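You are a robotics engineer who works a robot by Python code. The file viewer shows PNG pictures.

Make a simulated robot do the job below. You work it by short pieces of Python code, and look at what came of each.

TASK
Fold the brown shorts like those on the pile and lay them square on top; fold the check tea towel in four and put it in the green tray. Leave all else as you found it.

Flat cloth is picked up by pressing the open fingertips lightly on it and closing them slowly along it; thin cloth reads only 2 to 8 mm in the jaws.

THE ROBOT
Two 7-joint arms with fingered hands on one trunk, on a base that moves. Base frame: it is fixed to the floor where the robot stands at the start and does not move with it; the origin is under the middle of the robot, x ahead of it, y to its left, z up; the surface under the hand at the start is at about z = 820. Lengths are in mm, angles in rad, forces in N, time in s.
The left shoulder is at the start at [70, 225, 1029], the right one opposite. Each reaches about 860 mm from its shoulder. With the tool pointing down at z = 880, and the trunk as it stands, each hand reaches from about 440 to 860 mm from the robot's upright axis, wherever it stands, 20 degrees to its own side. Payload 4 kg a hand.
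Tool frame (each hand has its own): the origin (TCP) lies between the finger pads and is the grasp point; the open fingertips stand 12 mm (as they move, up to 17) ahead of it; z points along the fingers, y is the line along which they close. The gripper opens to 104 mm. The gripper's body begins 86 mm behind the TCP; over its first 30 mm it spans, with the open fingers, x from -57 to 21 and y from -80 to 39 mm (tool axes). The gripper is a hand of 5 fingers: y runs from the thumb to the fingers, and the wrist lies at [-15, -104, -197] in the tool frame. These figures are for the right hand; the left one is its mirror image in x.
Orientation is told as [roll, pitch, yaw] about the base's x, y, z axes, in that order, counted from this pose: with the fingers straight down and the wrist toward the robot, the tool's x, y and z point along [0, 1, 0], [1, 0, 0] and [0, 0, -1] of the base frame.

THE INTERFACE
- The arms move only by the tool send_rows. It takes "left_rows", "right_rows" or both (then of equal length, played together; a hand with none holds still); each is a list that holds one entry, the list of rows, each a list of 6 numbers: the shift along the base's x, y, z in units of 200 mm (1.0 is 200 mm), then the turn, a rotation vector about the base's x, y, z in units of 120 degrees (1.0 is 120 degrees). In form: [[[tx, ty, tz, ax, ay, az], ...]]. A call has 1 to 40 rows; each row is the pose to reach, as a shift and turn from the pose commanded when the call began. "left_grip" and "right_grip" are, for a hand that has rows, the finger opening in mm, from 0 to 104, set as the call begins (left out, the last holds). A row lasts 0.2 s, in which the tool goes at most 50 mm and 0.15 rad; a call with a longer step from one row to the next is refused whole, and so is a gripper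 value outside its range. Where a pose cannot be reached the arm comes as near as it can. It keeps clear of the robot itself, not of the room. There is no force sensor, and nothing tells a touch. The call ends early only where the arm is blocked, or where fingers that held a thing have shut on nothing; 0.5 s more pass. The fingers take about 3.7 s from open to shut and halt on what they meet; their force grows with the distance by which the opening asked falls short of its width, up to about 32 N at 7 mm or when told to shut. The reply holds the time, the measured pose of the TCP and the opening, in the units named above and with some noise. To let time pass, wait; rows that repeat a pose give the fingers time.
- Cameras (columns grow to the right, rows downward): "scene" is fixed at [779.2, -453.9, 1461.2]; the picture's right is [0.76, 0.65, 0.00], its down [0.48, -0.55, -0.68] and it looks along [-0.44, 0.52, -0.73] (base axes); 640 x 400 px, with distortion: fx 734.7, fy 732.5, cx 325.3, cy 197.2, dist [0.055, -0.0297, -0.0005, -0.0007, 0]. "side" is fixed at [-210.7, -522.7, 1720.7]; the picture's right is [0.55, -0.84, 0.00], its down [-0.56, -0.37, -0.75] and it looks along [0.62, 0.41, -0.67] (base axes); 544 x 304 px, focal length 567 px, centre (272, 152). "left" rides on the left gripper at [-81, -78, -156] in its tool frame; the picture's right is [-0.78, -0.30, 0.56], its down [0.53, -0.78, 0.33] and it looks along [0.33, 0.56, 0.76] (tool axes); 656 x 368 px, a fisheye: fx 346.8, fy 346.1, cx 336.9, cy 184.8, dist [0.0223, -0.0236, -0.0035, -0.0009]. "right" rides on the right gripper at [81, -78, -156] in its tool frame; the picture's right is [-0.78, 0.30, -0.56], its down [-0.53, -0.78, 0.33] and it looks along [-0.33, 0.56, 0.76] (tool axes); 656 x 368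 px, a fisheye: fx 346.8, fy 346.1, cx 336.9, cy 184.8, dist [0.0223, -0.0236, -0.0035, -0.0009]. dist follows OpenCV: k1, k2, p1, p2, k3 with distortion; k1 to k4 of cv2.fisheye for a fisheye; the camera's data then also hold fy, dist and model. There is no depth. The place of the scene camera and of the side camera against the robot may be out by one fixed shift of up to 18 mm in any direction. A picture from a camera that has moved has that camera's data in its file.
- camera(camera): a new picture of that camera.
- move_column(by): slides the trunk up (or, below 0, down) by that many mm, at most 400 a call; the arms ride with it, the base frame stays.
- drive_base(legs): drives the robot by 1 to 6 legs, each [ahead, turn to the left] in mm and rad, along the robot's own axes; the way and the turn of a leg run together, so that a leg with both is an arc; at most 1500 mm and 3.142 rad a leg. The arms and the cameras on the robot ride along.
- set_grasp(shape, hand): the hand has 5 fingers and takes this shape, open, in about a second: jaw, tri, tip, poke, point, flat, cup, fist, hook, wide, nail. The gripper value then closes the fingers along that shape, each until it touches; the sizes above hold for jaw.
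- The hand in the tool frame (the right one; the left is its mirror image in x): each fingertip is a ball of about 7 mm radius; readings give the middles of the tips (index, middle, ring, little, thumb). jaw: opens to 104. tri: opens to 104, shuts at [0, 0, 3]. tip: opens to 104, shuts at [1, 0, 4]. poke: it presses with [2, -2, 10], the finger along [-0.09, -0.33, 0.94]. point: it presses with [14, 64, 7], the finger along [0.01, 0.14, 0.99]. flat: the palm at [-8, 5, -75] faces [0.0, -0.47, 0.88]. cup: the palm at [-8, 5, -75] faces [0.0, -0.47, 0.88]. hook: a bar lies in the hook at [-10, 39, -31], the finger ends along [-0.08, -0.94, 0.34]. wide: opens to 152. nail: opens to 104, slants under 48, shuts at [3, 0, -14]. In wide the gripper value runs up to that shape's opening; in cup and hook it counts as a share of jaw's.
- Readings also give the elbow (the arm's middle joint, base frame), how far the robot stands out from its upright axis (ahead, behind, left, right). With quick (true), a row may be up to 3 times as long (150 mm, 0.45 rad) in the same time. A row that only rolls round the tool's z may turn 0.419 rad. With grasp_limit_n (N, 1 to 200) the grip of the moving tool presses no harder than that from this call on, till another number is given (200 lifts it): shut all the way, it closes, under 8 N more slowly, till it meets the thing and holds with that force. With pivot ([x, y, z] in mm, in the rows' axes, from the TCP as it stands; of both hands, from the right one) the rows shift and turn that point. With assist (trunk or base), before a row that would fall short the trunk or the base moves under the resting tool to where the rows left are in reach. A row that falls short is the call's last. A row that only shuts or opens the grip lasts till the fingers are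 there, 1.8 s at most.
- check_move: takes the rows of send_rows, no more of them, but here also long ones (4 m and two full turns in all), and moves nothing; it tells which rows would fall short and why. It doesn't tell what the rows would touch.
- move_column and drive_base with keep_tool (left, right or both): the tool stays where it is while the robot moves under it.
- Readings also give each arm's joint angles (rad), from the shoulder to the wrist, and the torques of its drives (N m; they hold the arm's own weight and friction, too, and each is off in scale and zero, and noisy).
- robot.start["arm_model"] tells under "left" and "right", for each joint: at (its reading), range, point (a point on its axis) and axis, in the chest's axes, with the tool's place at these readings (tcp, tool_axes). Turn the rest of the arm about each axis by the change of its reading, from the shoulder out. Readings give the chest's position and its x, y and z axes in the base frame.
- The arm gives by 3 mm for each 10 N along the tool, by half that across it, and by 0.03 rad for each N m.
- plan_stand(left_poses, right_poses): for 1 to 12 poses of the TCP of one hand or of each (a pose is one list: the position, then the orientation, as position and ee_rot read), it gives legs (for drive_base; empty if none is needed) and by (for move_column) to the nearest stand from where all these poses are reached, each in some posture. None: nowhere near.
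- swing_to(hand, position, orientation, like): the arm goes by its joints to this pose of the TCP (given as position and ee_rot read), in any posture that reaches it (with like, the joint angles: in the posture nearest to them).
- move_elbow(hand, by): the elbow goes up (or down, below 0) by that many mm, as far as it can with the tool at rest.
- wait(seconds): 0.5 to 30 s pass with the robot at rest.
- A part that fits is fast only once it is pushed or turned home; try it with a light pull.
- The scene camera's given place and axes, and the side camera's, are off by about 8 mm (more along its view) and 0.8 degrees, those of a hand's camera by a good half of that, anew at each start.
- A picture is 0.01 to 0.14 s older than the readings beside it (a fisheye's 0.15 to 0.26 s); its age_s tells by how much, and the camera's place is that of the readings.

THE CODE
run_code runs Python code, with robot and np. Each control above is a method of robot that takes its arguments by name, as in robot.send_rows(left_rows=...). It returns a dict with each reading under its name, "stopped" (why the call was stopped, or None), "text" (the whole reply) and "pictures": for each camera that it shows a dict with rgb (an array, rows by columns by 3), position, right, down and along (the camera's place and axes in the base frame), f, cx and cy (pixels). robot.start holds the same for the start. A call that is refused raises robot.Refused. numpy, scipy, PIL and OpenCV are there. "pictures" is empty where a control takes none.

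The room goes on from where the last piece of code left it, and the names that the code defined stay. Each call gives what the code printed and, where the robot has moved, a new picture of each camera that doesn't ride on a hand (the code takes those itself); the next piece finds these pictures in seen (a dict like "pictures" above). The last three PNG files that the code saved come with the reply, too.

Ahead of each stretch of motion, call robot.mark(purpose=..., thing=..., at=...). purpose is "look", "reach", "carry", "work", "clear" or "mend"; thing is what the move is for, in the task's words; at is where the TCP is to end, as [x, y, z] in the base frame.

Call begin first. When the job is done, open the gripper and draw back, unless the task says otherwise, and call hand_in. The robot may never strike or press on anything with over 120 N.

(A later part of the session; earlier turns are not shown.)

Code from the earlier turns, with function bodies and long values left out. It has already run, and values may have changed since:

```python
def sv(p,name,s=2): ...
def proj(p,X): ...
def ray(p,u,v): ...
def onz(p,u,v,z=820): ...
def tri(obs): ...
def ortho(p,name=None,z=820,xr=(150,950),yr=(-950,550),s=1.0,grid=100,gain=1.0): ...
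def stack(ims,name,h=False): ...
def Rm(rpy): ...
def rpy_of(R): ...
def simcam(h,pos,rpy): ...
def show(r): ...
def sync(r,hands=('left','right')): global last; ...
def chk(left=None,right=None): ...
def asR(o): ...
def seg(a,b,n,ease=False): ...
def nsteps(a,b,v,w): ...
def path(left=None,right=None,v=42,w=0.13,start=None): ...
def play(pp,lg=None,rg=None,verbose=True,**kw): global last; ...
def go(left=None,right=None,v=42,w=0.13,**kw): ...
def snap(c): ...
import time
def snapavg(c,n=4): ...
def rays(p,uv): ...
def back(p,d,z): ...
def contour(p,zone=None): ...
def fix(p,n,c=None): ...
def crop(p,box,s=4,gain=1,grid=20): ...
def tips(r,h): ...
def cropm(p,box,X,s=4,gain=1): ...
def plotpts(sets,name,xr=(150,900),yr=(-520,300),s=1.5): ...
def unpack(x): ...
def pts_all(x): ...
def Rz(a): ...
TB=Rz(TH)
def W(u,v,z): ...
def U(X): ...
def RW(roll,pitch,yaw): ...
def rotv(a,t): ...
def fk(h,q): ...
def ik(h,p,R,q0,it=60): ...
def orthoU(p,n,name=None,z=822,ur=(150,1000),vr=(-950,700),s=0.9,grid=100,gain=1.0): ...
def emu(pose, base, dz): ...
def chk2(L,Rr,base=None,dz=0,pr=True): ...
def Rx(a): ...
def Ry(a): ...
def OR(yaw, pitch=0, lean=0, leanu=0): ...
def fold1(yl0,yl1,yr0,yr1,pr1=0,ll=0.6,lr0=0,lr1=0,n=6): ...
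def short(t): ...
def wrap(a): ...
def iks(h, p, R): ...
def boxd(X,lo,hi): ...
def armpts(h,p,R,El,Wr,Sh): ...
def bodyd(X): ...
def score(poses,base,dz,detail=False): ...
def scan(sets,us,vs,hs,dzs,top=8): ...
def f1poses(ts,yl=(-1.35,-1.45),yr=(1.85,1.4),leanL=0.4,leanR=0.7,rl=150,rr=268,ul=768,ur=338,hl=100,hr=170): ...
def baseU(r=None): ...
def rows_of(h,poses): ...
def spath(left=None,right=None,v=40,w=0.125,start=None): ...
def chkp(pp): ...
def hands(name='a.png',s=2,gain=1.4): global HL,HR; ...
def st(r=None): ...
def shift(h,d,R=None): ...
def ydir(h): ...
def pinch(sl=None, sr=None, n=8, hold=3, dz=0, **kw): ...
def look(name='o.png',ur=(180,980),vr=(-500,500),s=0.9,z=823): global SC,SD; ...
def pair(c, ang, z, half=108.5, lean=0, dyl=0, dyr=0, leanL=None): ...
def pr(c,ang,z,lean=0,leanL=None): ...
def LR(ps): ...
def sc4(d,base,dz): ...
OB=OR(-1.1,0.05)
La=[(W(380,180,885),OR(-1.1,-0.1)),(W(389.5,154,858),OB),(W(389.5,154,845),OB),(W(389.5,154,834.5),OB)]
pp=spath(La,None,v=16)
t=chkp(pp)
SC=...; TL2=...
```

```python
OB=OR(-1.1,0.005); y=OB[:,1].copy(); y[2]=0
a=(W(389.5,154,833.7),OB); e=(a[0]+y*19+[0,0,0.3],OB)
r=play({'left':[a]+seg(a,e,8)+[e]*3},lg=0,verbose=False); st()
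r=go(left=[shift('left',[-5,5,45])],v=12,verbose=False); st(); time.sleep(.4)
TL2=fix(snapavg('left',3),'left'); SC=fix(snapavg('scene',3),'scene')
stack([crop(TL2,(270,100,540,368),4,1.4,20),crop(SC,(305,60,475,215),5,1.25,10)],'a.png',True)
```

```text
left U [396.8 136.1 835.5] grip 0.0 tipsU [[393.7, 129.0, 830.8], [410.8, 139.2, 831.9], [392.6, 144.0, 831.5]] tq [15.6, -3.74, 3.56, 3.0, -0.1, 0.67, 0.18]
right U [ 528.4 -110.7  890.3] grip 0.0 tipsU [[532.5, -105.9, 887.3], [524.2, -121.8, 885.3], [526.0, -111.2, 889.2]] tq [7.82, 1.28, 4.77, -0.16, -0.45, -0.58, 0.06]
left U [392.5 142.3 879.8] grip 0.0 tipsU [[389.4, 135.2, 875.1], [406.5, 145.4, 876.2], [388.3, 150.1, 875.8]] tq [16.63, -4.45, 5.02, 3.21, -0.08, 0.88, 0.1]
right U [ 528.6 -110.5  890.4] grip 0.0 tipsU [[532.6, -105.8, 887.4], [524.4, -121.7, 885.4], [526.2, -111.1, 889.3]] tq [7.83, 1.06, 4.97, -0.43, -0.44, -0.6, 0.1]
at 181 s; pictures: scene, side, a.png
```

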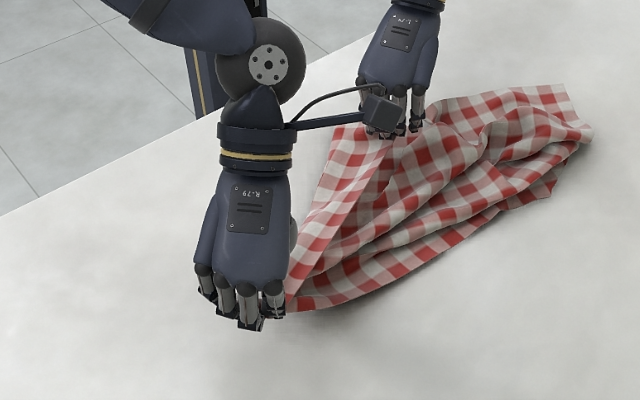

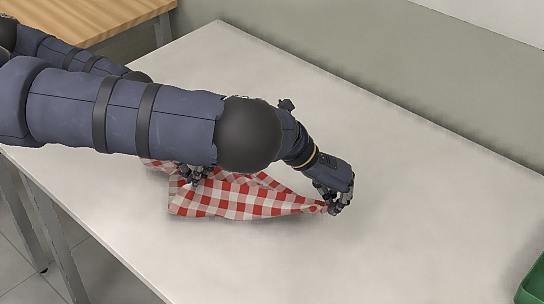

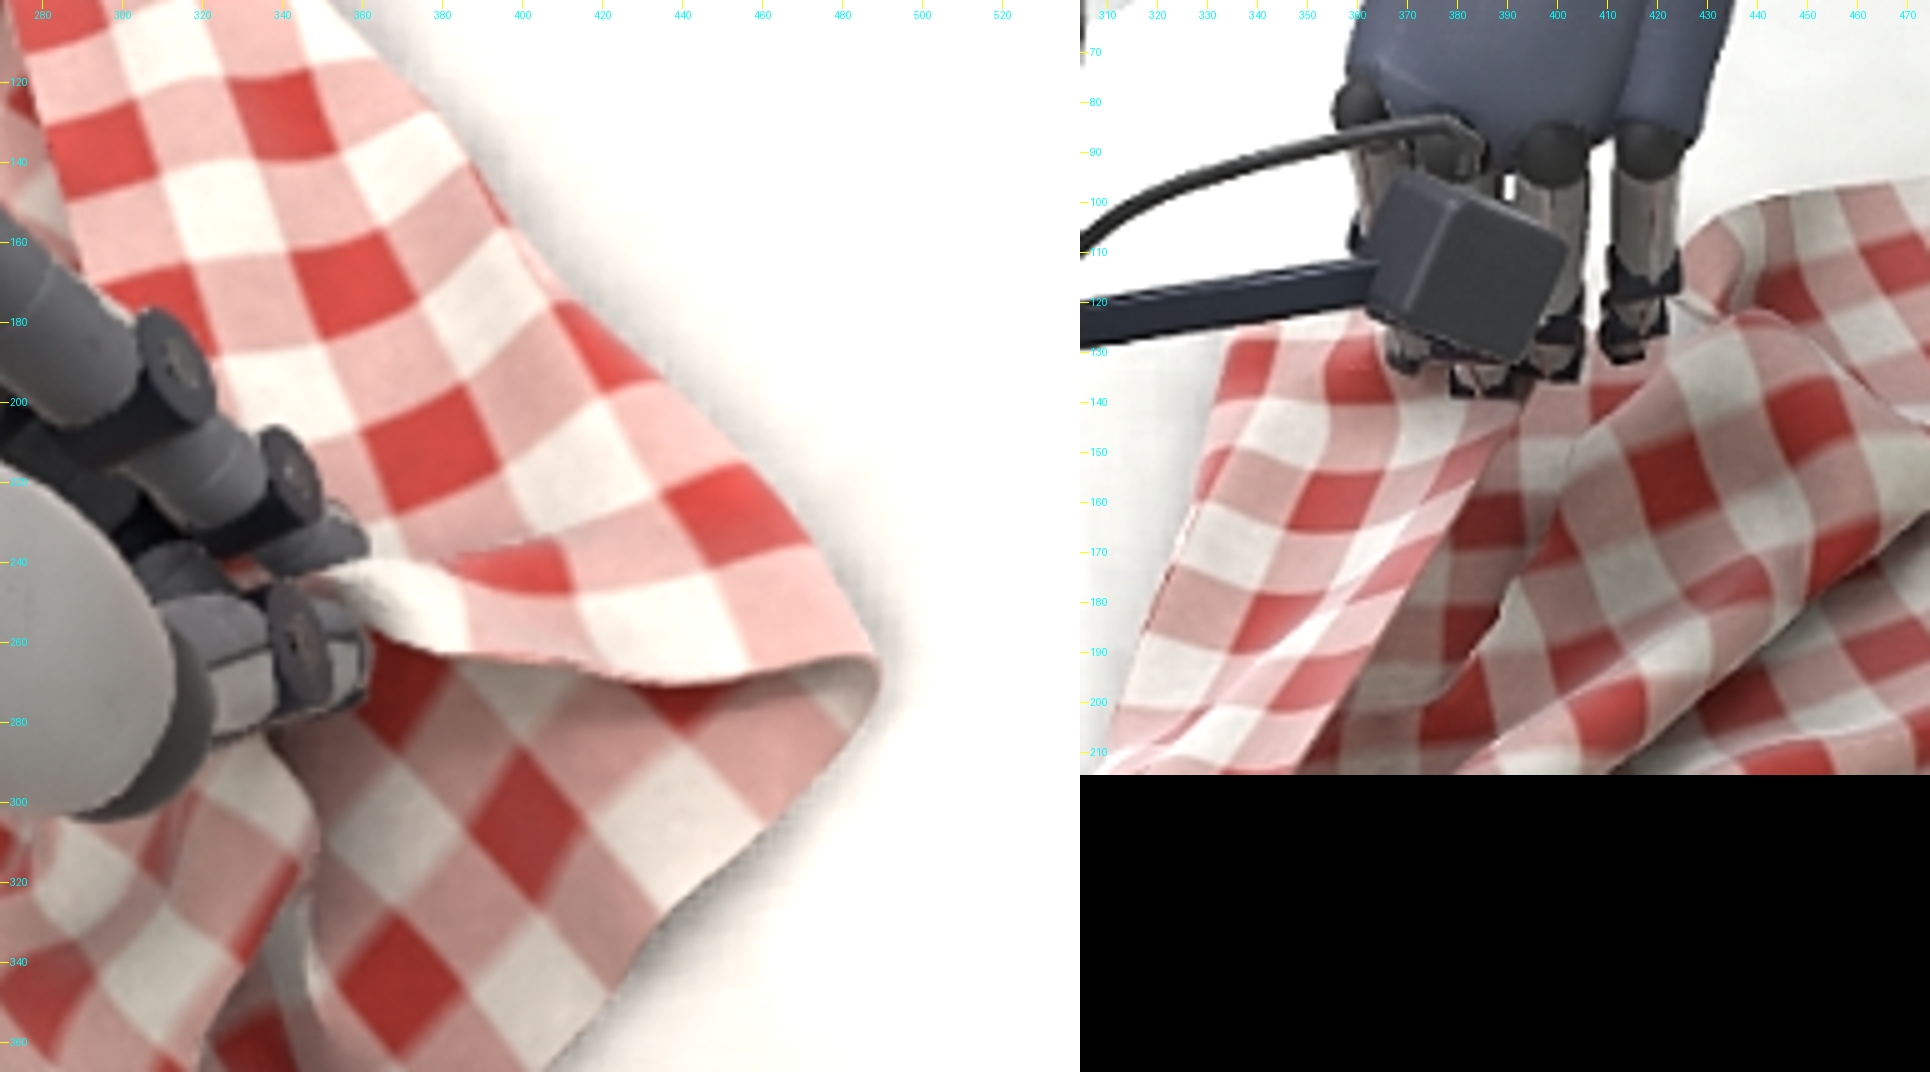

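```python
def tw(c,ang,z,lean=0,half=143,yl=-1.3,yr=-0.7):
    d=np.array([-np.sin(ang),np.cos(ang)]); out={}
    for h,s,y in (('left',1,yl),('right',-1,yr)):
        q=np.array(c)+s*half*d; out[h]=(W(q[0],q[1],z),TB@Rz(ang)@Ry(-lean)@Rm([0,0,y]))
    return out
b=baseU(); print(b)
for dz in (280,400):
  for lean in (0,0.4,0.8):
    print(dz,lean,[sc4(tw((440,130),0.1,z,lean),b,dz) for z in (1100,1250,1370)],sc4(tw((300,190),-0.22,1370,lean),(-190,300,-0.22),dz),sc4(tw((400,168),-0.22,1150,lean),(-190,300,-0.22),dz))
for dz in (100,200,280,400):
    print(dz,[sc4(tw((800,78),-0.22,850,0),(-190+d*0.976,300-d*0.218,-0.22),dz) for d in (250,300,350)])
```

```text
(np.float64(-59.7), np.float64(300.5), np.float64(0.168))
280 0 [(57, 81, 57, 124), (76, 76, 77, 124), (64, 64, 75, 124)] (70, 114, 70, 124) (88, 113, 88, 124)
280 0.4 [(15, 84, 15, 124), (20, 82, 20, 124), (62, 73, 62, 124)] (69, 125, 69, 124) (94, 124, 94, 124)
280 0.8 [(9, 80, 9, 124), (-17, 78, -17, 124), (8, 78, 8, 124)] (42, 72, 42, 124) (63, 107, 63, 124)
400 0 [(76, 77, 76, 124), (57, 81, 57, 124), (76, 76, 77, 124)] (84, 124, 84, 124) (94, 112, 94, 124)
400 0.4 [(51, 80, 51, 124), (12, 84, 12, 124), (20, 82, 20, 124)] (56, 90, 56, 124) (91, 122, 91, 124)
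400 0.8 [(66, 77, 66, 124), (-1, 76, -1, 104), (-17, 78, -17, 124)] (21, 37, 21, 124) (78, 127, 78, 124)
100 [-300, (22, 22, 78, 124), (88, 98, 88, 124)]
200 [-300, -300, (81, 88, 81, 124)]
280 [-300, -300, (15, 15, 69, 124)]
400 [-300, -300, -300]
at 181 s; pictures: none, as the robot has not moved
```

```python
robot.mark(purpose='work',thing='check tea towel, hang it out and spread it flat',at=list(map(float,W(800,-60,850))))
ps=[tw((460,40),0.45,950,yl=-1.52,yr=-1.2),tw((455,120),0.32,1090,yl=-1.42,yr=-0.95),tw((450,200),0.2,1250),tw((445,230),0.168,1375)]
pp=spath(*LR(ps),v=36); t=chkp(pp); print(len(pp['left']),t)
if t.startswith('every'):
    r=play(pp); st(); time.sleep(1.0); hands(gain=1.25)
```

```text
16 every row is in reach
left [475.2, 293.9, 1376.2] [-0.004, -0.005, -1.306] grip 0.0 q [1.773, 0.342, -0.988, 1.489, 1.775, -1.576, -0.031] elb [371.0, 626.0, 1381.0]
right [474.5, 9.3, 1376.7] [0.002, 0.002, -0.7] grip 0.0 q [2.424, 0.915, -1.782, 1.843, 1.527, -1.88, 1.463] elb [210.0, -169.0, 1468.0]
t 184.8 stopped None base [-7.8, 306.3, -0.003] chest [-7.3, 306.2, 1306.8]
left U [ 418.2  370.5 1376.2] grip 0.0 tipsU [[414.9, 363.5, 1371.5], [432.4, 373.1, 1372.6], [414.3, 378.5, 1372.2]] tq [19.16, 0.91, 5.29, -1.42, -0.29, 0.63, 0.12]
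right U [ 466.    89.9 1376.7] grip 0.0 tipsU [[468.6, 95.6, 1373.7], [464.9, 78.1, 1371.7], [464.6, 88.1, 1375.7]] tq [7.48, -3.96, 4.32, -3.42, -0.75, -0.33, -0.16]
at 186 s; pictures: scene, side, a.png
```

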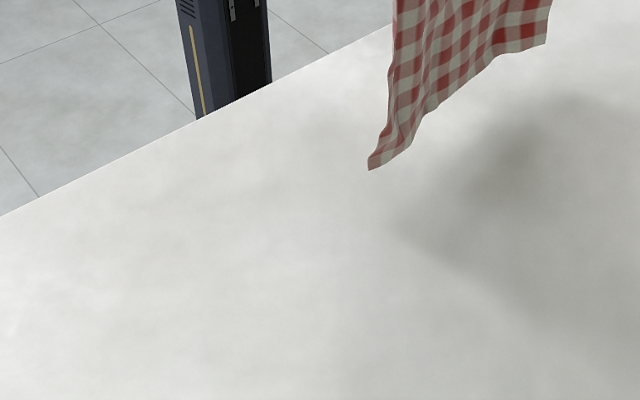

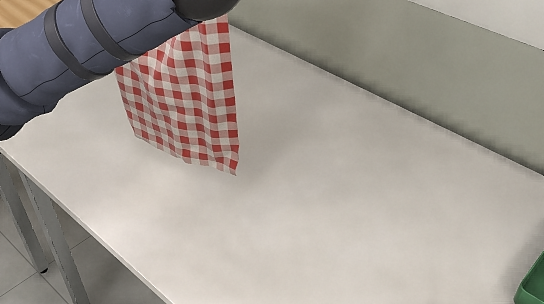

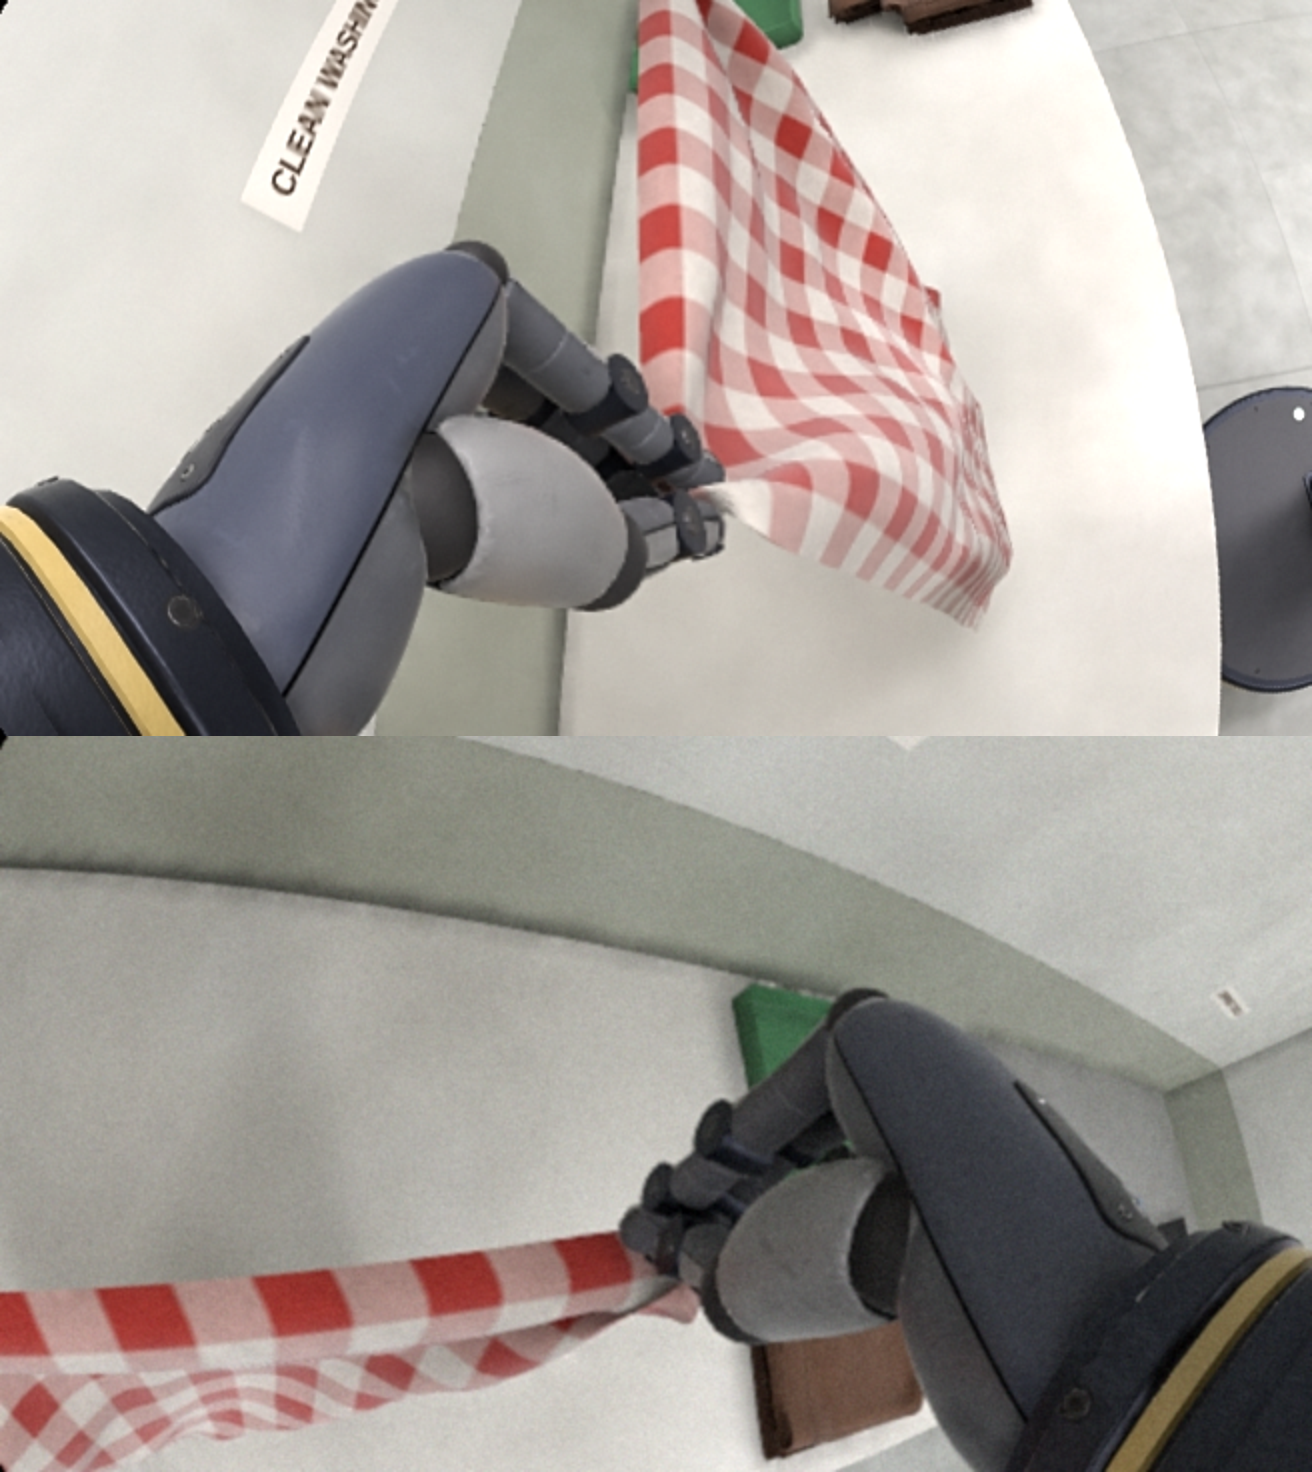

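```python
SD=fix(snap('side'),'side'); SC=fix(snap('scene'),'scene')
stack([crop(SC,(350,0,570,190),4,1.4,20),crop(SD,(105,10,255,190),5,1.2,20)],'a.png',True)
for nm,a,b_ in [('right',(369,170),(236,176)),('left',(547,42),(137,139))]:
    X,e=tri([(SC,*a),(SD,*b_)]); print(nm,U(X).round(1),e)
```

```text
right [451.8  76.  888.9] [0.6, 0.6]
left [417.7 393.5 861.8] [28.5, 28.5]
at 190 s; pictures: a.png
```

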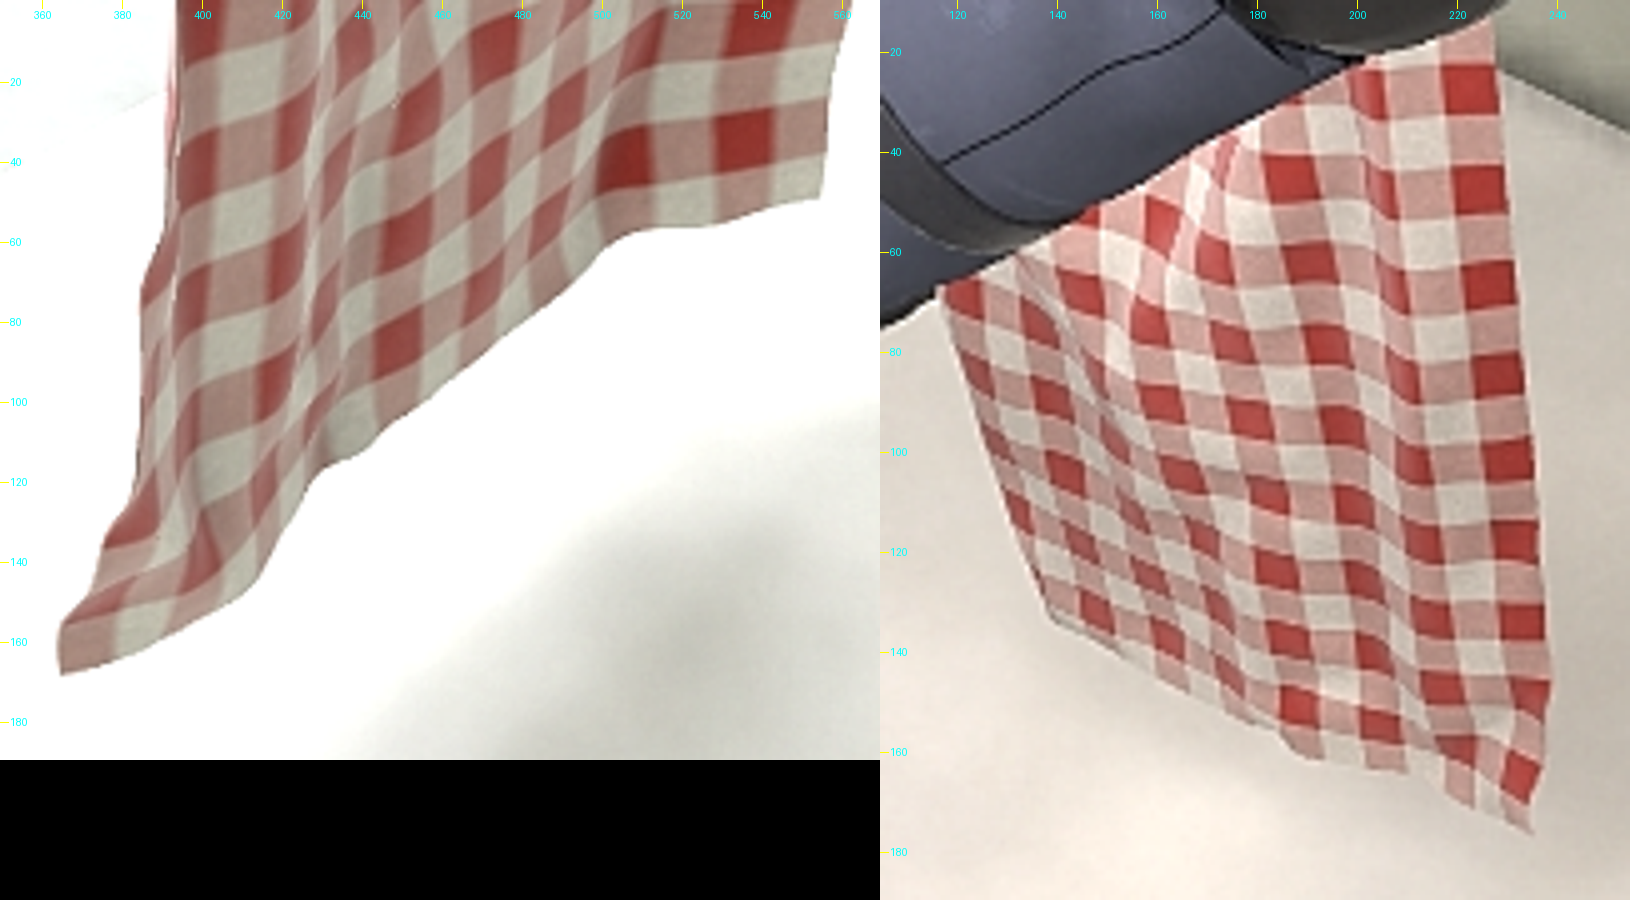

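```python
r=robot.drive_base(legs=[[-70,-0.39]]); sync(r); b=baseU(); print(b); st()
HD=-0.22; dv=np.array([np.cos(HD),np.sin(HD)]); c0=np.array([280,100.])
def dr(s,h,lean=0): return tw(c0+dv*s,HD,821+h,lean)
ps=[dr(-5,510),dr(10,480),dr(120,385,0.1),dr(250,262,0.3)]
pp=spath(*LR(ps),v=30); t=chkp(pp); print(len(pp['left']),t)
if t.startswith('every'):
    r=play(pp); st(); time.sleep(.5); look(vr=(-400,500))
```

```text
(np.float64(-126.2), np.float64(300.5), np.float64(-0.223))
left U [ 340.   181.  1375.5] grip 0.0 tipsU [[334.2, 175.9, 1370.8], [354.0, 178.0, 1371.9], [338.5, 187.9, 1371.8]] tq [18.57, 1.49, 5.42, -1.12, -0.24, 0.61, 0.12]
right U [ 275.1  -96.5 1374.7] grip 0.0 tipsU [[279.7, -92.3, 1371.7], [269.4, -107.3, 1368.6], [273.1, -97.6, 1373.7]] tq [7.45, -3.85, 4.06, -2.8, -0.69, -0.47, -0.1]
17 every row is in reach
left [578.2, 87.4, 1081.8] [0.284, -0.077, -1.702] grip 0.0 q [1.264, 0.36, -1.119, 1.157, 1.396, -1.012, -0.745] elb [394.0, 475.0, 1220.0]
right [470.3, -175.5, 1082.4] [0.196, -0.225, -1.114] grip 0.0 q [1.775, 0.609, -2.066, 1.555, 0.796, -1.201, 2.004] elb [91.0, -183.0, 1354.0]
t 199.4 stopped None base [-73.1, 317.6, -0.394] chest [-74.4, 318.4, 1306.6]
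left U [ 554.9  184.5 1081.8] grip 0.0 tipsU [[550.7, 179.0, 1076.0], [569.4, 181.6, 1082.5], [554.5, 191.2, 1077.4]] tq [21.83, 2.85, 5.86, 1.86, -0.25, 1.07, 0.04]
right U [ 493.3  -92.9 1082.4] grip 0.0 tipsU [[498.6, -88.8, 1080.6], [489.5, -104.2, 1075.6], [491.7, -94.1, 1080.9]] tq [12.3, -0.19, 5.07, -1.91, -0.75, -0.77, 0.03]
at 200 s; pictures: scene, side, o.png
```

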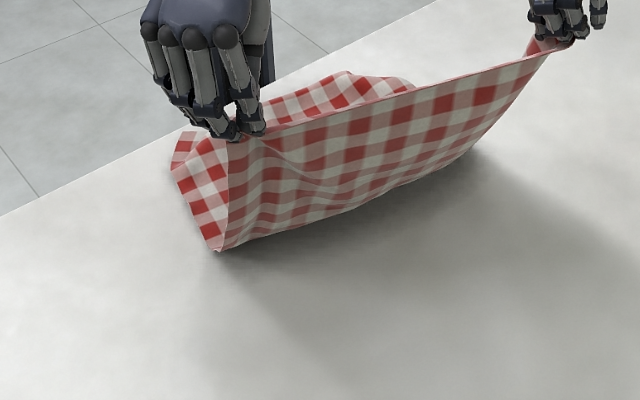

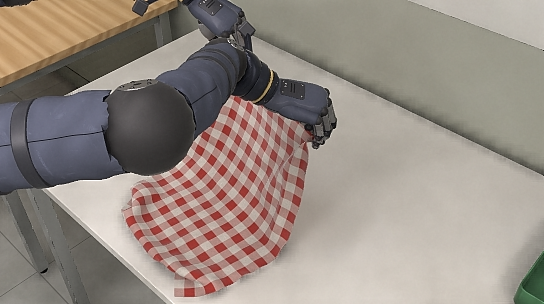

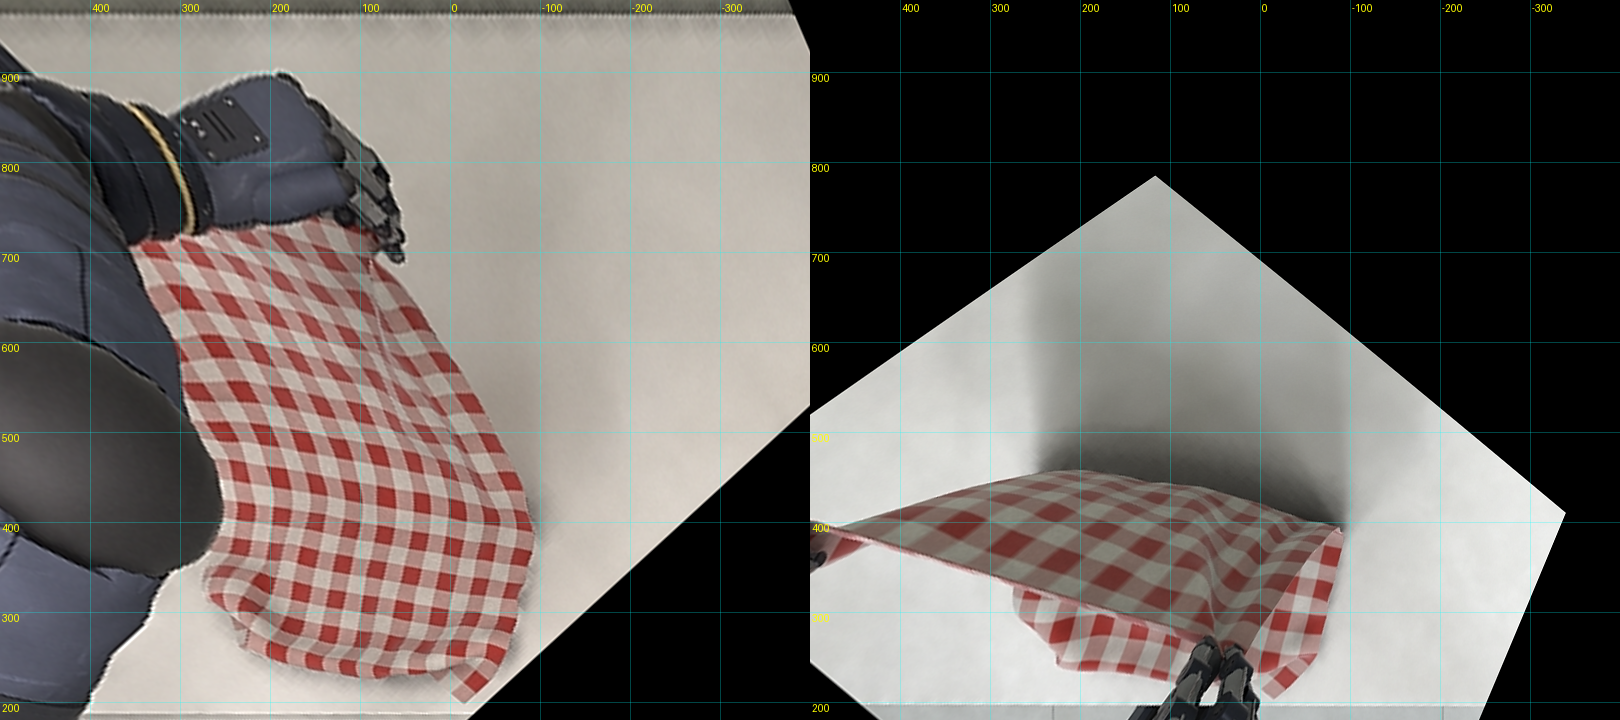

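```python
robot.mark(purpose='mend',thing='check tea towel, free the rolled-under end',at=list(map(float,dr(100,478)['right'][0])))
ps=[dr(170,380,0.2),dr(100,470,0.1),dr(95,486,0.1)]
pp=spath(*LR(ps),v=20); t=chkp(pp); print(len(pp['left']),t)
if t.startswith('every'):
    r=play(pp,verbose=False); st(); time.sleep(1.0); SD=fix(snap('side'),'side'); SC=fix(snap('scene'),'scene')
    stack([crop(SC,(150,0,480,240),3,1.3,20),crop(SD,(100,100,300,304),4,1.2,20)],'a.png',True)
```

```text
14 every row is in reach
left U [ 402.9  219.1 1307.6] grip 0.0 tipsU [[397.6, 213.8, 1302.5], [417.2, 216.1, 1305.5], [401.7, 225.9, 1303.6]] tq [19.69, 1.3, 5.6, -0.83, -0.35, 0.52, 0.06]
right U [ 341.1  -59.9 1307.3] grip 0.0 tipsU [[345.9, -55.8, 1304.7], [336.0, -70.9, 1300.9], [339.2, -61.1, 1306.1]] tq [8.56, -2.82, 4.65, -3.53, -0.78, -0.81, -0.18]
at 205 s; pictures: scene, side, a.png
```

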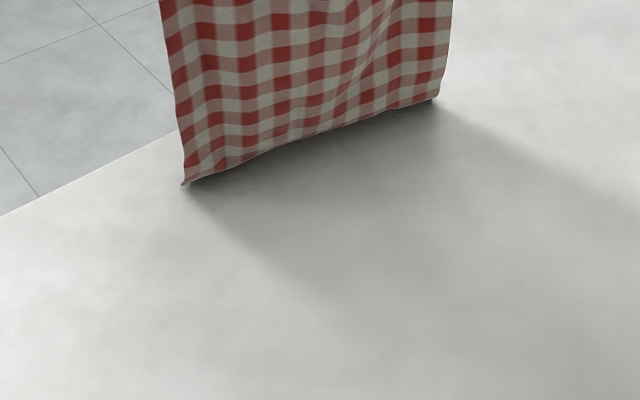

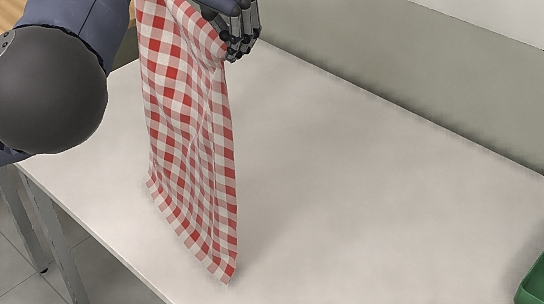

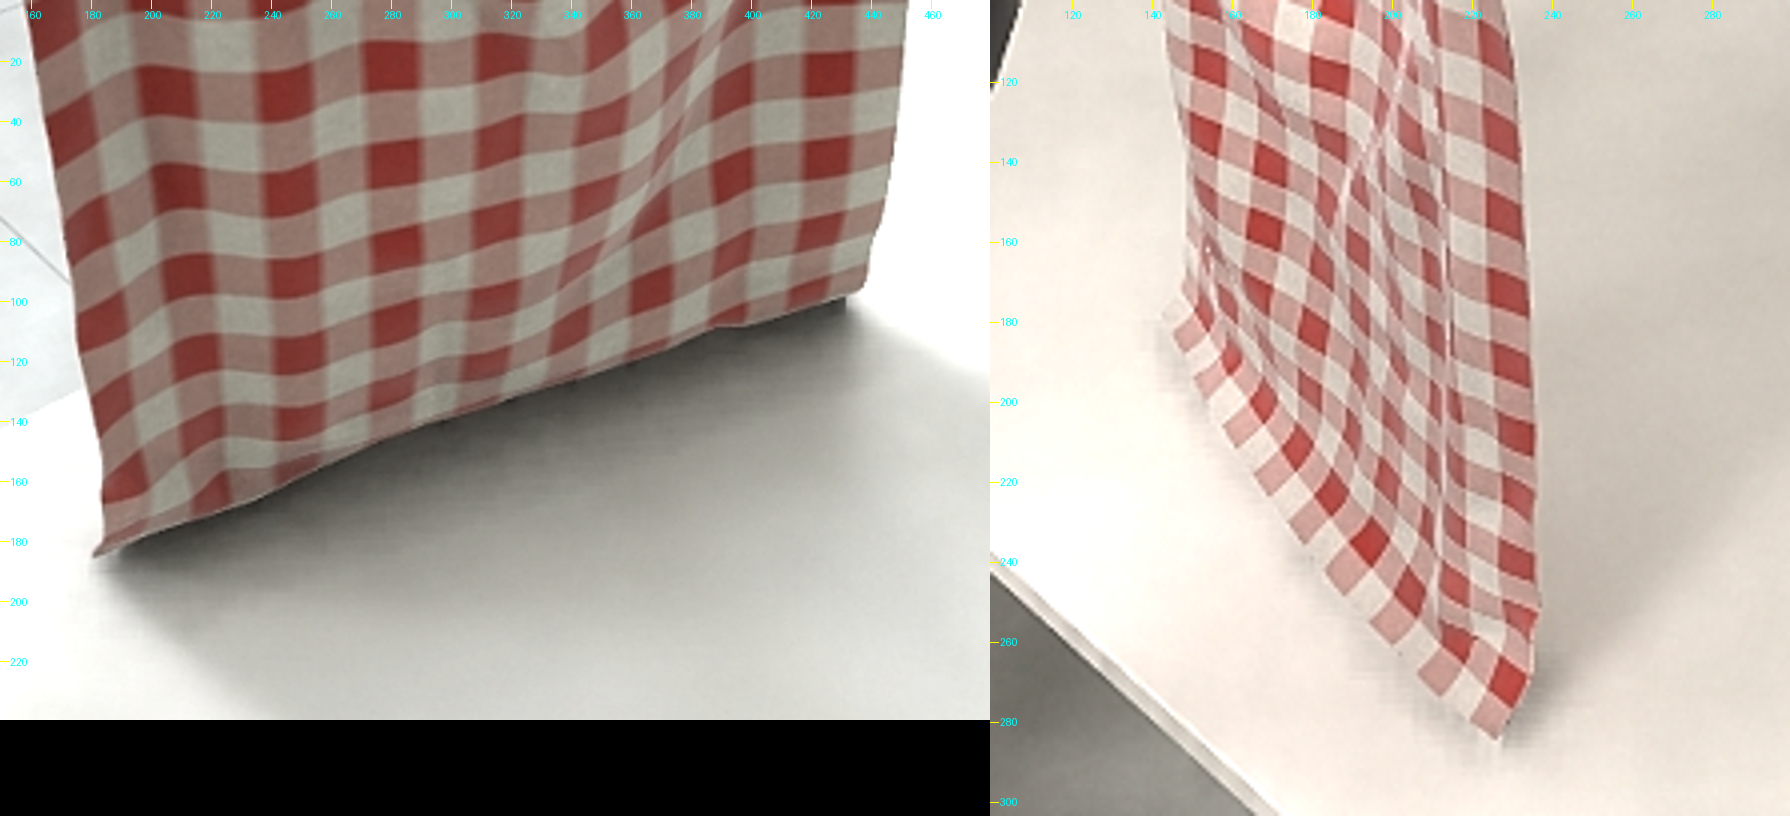

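```python
e1=U(onz(SD,226,284,822)); e2=U(onz(SD,142,178,822)); print(e1,e2,(e1[:2]-c0)@dv,(e2[:2]-c0)@dv,np.linalg.norm(e1-e2))
robot.mark(purpose='work',thing='check tea towel, spread it flat',at=list(map(float,dr(540,22)['right'][0])))
ps=[dr(160,430,0.15),dr(262,320,0.3)]
pp=spath(*LR(ps),v=26); t=chkp(pp); print(len(pp['left']),t)
if t.startswith('every'):
    r=play(pp,verbose=False); st()
    b=baseU()
    for d in (260,290,320):
        bb=(b[0]+d*np.cos(b[2]),b[1]+d*np.sin(b[2]),b[2])
        print(d,[[sc4(p,bb,dz) for p in (dr(262,320,0.3),dr(400,170,0.3),dr(545,22,0.2))] for dz in (280,150)])
    look(vr=(-400,500))
```

```text
[281.76626781 -65.8132079  822.        ] [350.97795476 277.39818588 822.        ] 37.90905011065345 30.553665773200404 350.120434175541
10 every row is in reach
left U [ 567.4  182.4 1140.4] grip 0.0 tipsU [[563.2, 176.9, 1134.6], [581.9, 179.5, 1141.1], [567.0, 189.1, 1136.0]] tq [22.23, 2.45, 5.6, 1.82, -0.4, 0.98, 0.1]
right U [ 505.5  -96.5 1140.3] grip 0.0 tipsU [[510.8, -92.4, 1138.5], [501.7, -107.7, 1133.5], [503.8, -97.7, 1138.8]] tq [12.49, -0.01, 5.33, -2.31, -0.76, -0.87, -0.08]
260 [[(-4, 52, -4, 124), (106, 106, 113, 124), -300], [(17, 76, 17, 124), (95, 109, 95, 124), (65, 65, 98, 124)]]
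290 [[(-23, 32, -23, 124), (97, 109, 97, 124), -300], [(0, 57, 0, 124), (72, 112, 72, 124), (79, 79, 103, 124)]]
320 [[(-43, 12, -43, 124), (77, 112, 77, 124), (67, 67, 93, 124)], [(-17, 39, -17, 124), (51, 109, 51, 124), (88, 88, 108, 124)]]
at 208 s; pictures: scene, side, o.png
```

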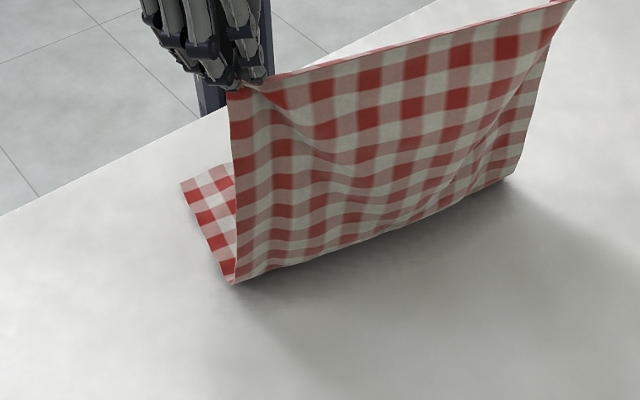

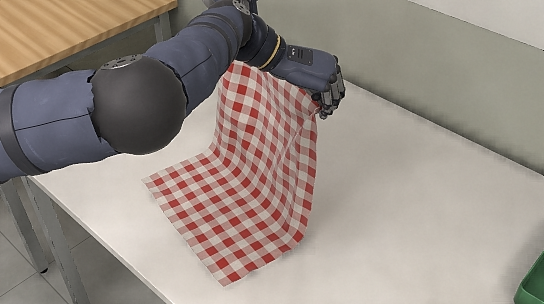

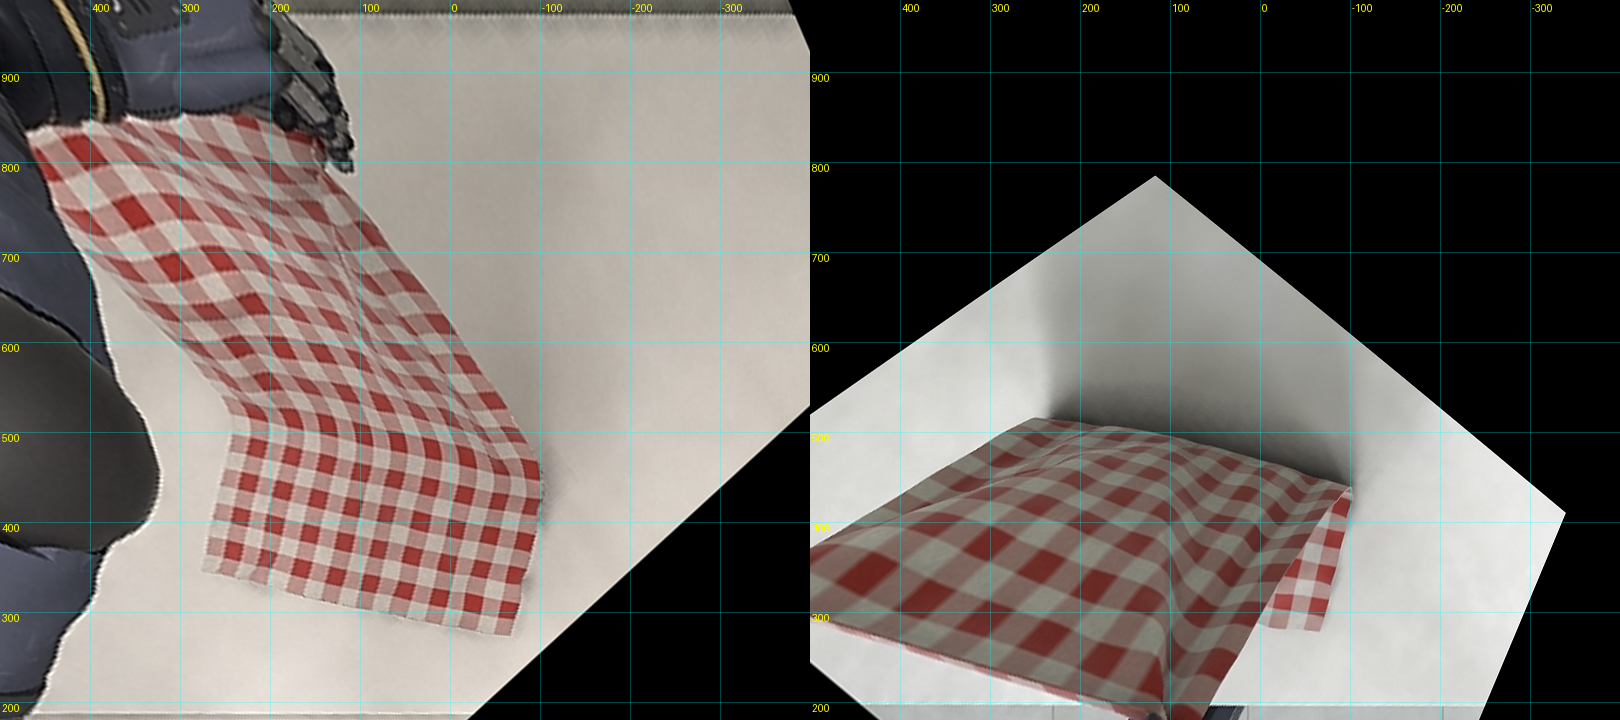

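```python
r=robot.drive_base(legs=[[100,0]]); sync(r)
r=robot.move_column(by=-130); sync(r); st()
r=robot.drive_base(legs=[[175,0]],keep_tool='both'); sync(r); print(baseU()); st()
ps=[dr(450,120,0.25),dr(515,50,0.15),dr(545,20,0.1)]
pp=spath(*LR(ps),v=24); t=chkp(pp); print(len(pp['left']),t)
if t.startswith('every'):
    r=play(pp); st(); time.sleep(.4); look(vr=(-400,500)); hands(s=1)
```

```text
left U [ 663.9  159.4 1012.3] grip 0.0 tipsU [[659.6, 153.9, 1006.5], [678.3, 156.4, 1013.1], [663.5, 166.1, 1007.9]] tq [22.26, 1.58, 5.9, 1.28, -0.32, 1.06, 0.04]
right U [ 601.8 -118.7 1012.3] grip 0.0 tipsU [[607.1, -114.6, 1010.5], [598.0, -130.0, 1005.6], [600.1, -119.9, 1010.8]] tq [12.26, -0.49, 4.89, -2.64, -0.8, -0.77, -0.06]
(np.float64(139.3), np.float64(242.7), np.float64(-0.233))
left U [ 662.8  158.5 1011.4] grip 0.0 tipsU [[658.6, 153.0, 1005.6], [677.3, 155.5, 1012.2], [662.5, 165.2, 1007.0]] tq [17.19, 2.22, 6.57, 0.59, -0.55, 0.76, 0.14]
right U [ 600.  -119.3 1011.5] grip 0.0 tipsU [[604.6, -113.8, 1009.2], [596.1, -130.6, 1004.7], [598.3, -120.6, 1010.0]] tq [8.71, -1.9, 4.69, -1.36, -0.59, -1.09, -0.09]
11 every row is in reach
left [851.0, -26.3, 841.2] [0.093, -0.028, -1.698] grip 0.0 q [1.227, 0.082, -1.052, 0.49, 1.552, -1.061, -1.161] elb [624.0, 280.0, 1075.0]
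right [742.8, -289.5, 840.3] [0.063, -0.075, -1.098] grip 0.0 q [1.557, 0.435, -2.066, 1.159, 0.951, -1.058, 1.801] elb [390.0, -254.0, 1163.0]
t 220.0 stopped None base [178.6, 215.5, -0.404] chest [178.5, 212.0, 1176.8]
left U [843.1 118.9 841.2] grip 0.0 tipsU [[837.7, 113.6, 836.1], [857.4, 115.9, 839.0], [841.9, 125.8, 837.2]] tq [23.07, 2.43, 2.04, 2.55, -0.05, 0.8, 0.11]
right U [ 781.2 -158.8  840.3] grip 0.0 tipsU [[785.4, -153.2, 837.4], [776.1, -169.8, 833.9], [779.1, -160.7, 840.2]] tq [13.81, 0.35, 4.41, -2.06, -0.63, -0.65, -0.1]
at 222 s; pictures: scene, side, o.png, a.png
```

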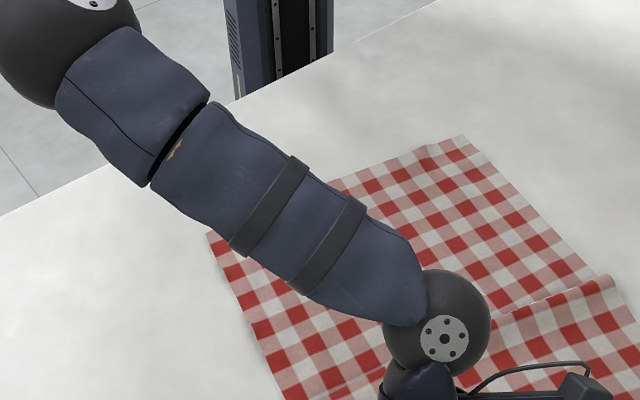

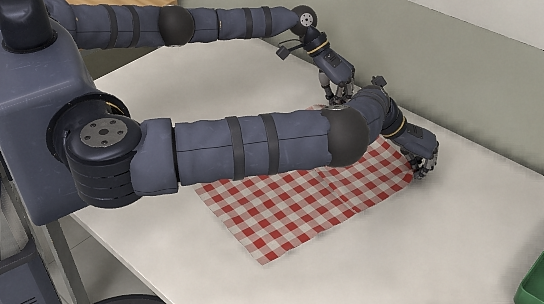

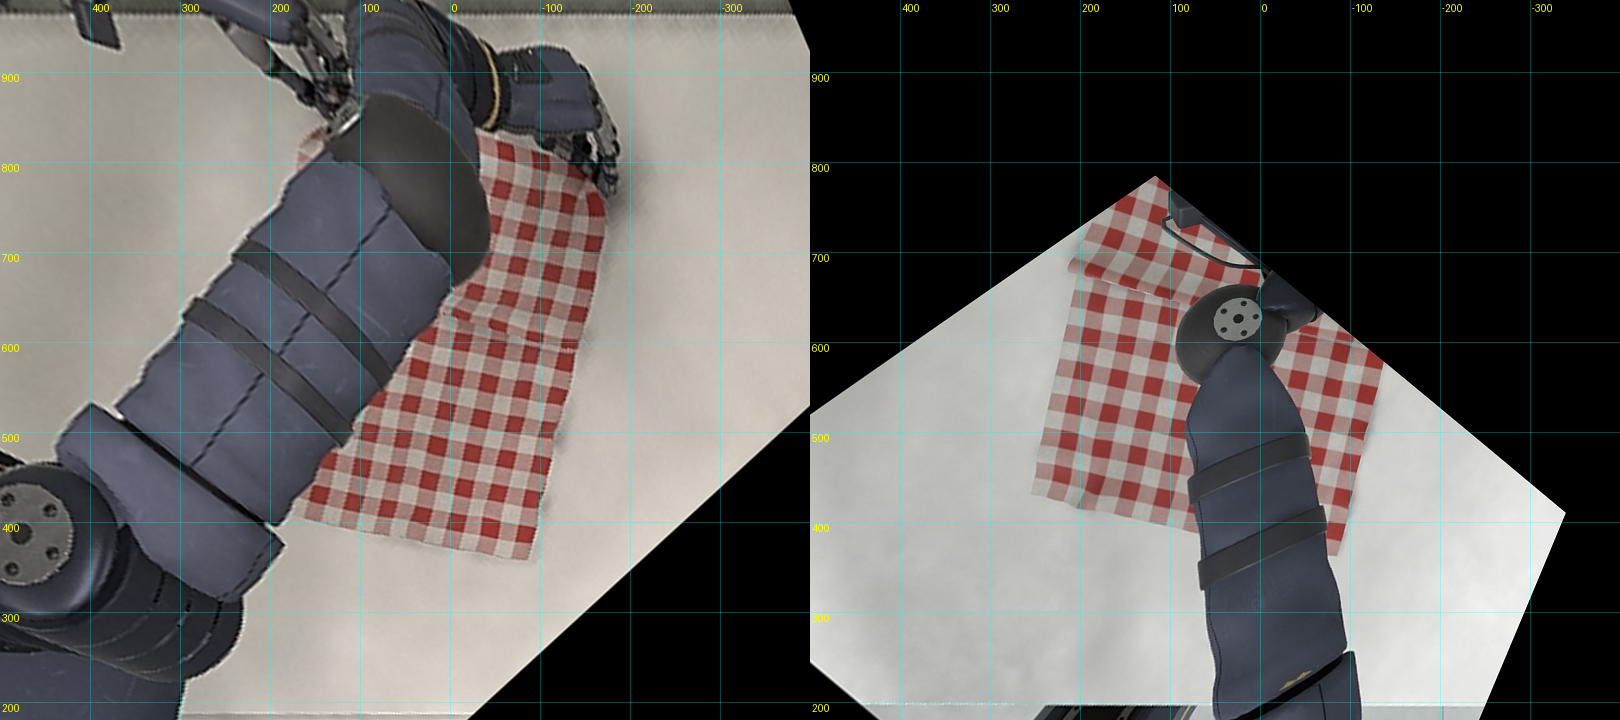

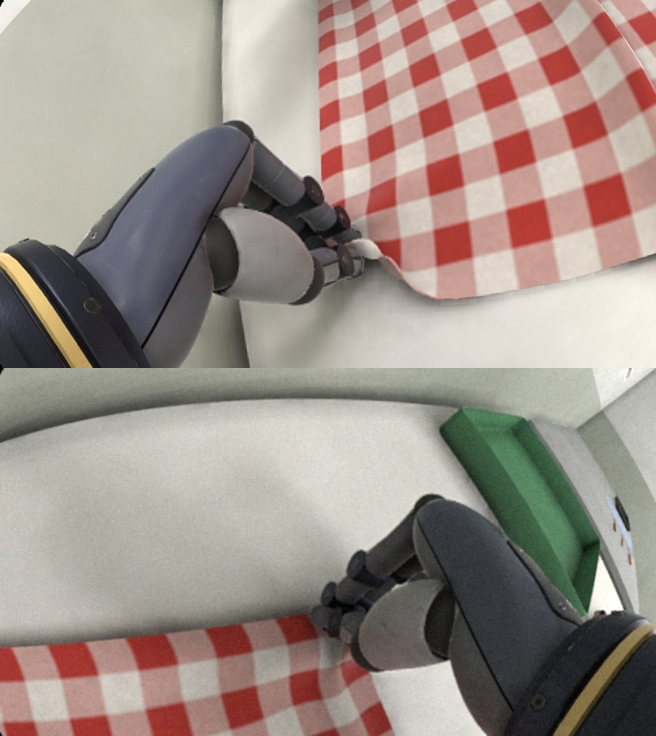

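```python
st()
print(baseU())
look()
hands()
```

```text
left U [843.1 118.9 841.2] grip 0.0 tipsU [[837.7, 113.6, 836.1], [857.4, 115.9, 839.0], [841.9, 125.8, 837.2]] tq [23.07, 2.43, 2.04, 2.55, -0.05, 0.8, 0.11]
right U [ 781.2 -158.8  840.3] grip 0.0 tipsU [[785.4, -153.2, 837.4], [776.1, -169.8, 833.9], [779.1, -160.7, 840.2]] tq [13.81, 0.35, 4.41, -2.06, -0.63, -0.65, -0.1]
(np.float64(139.3), np.float64(242.8), np.float64(-0.233))
at 224 s; pictures: o.png, a.png
```

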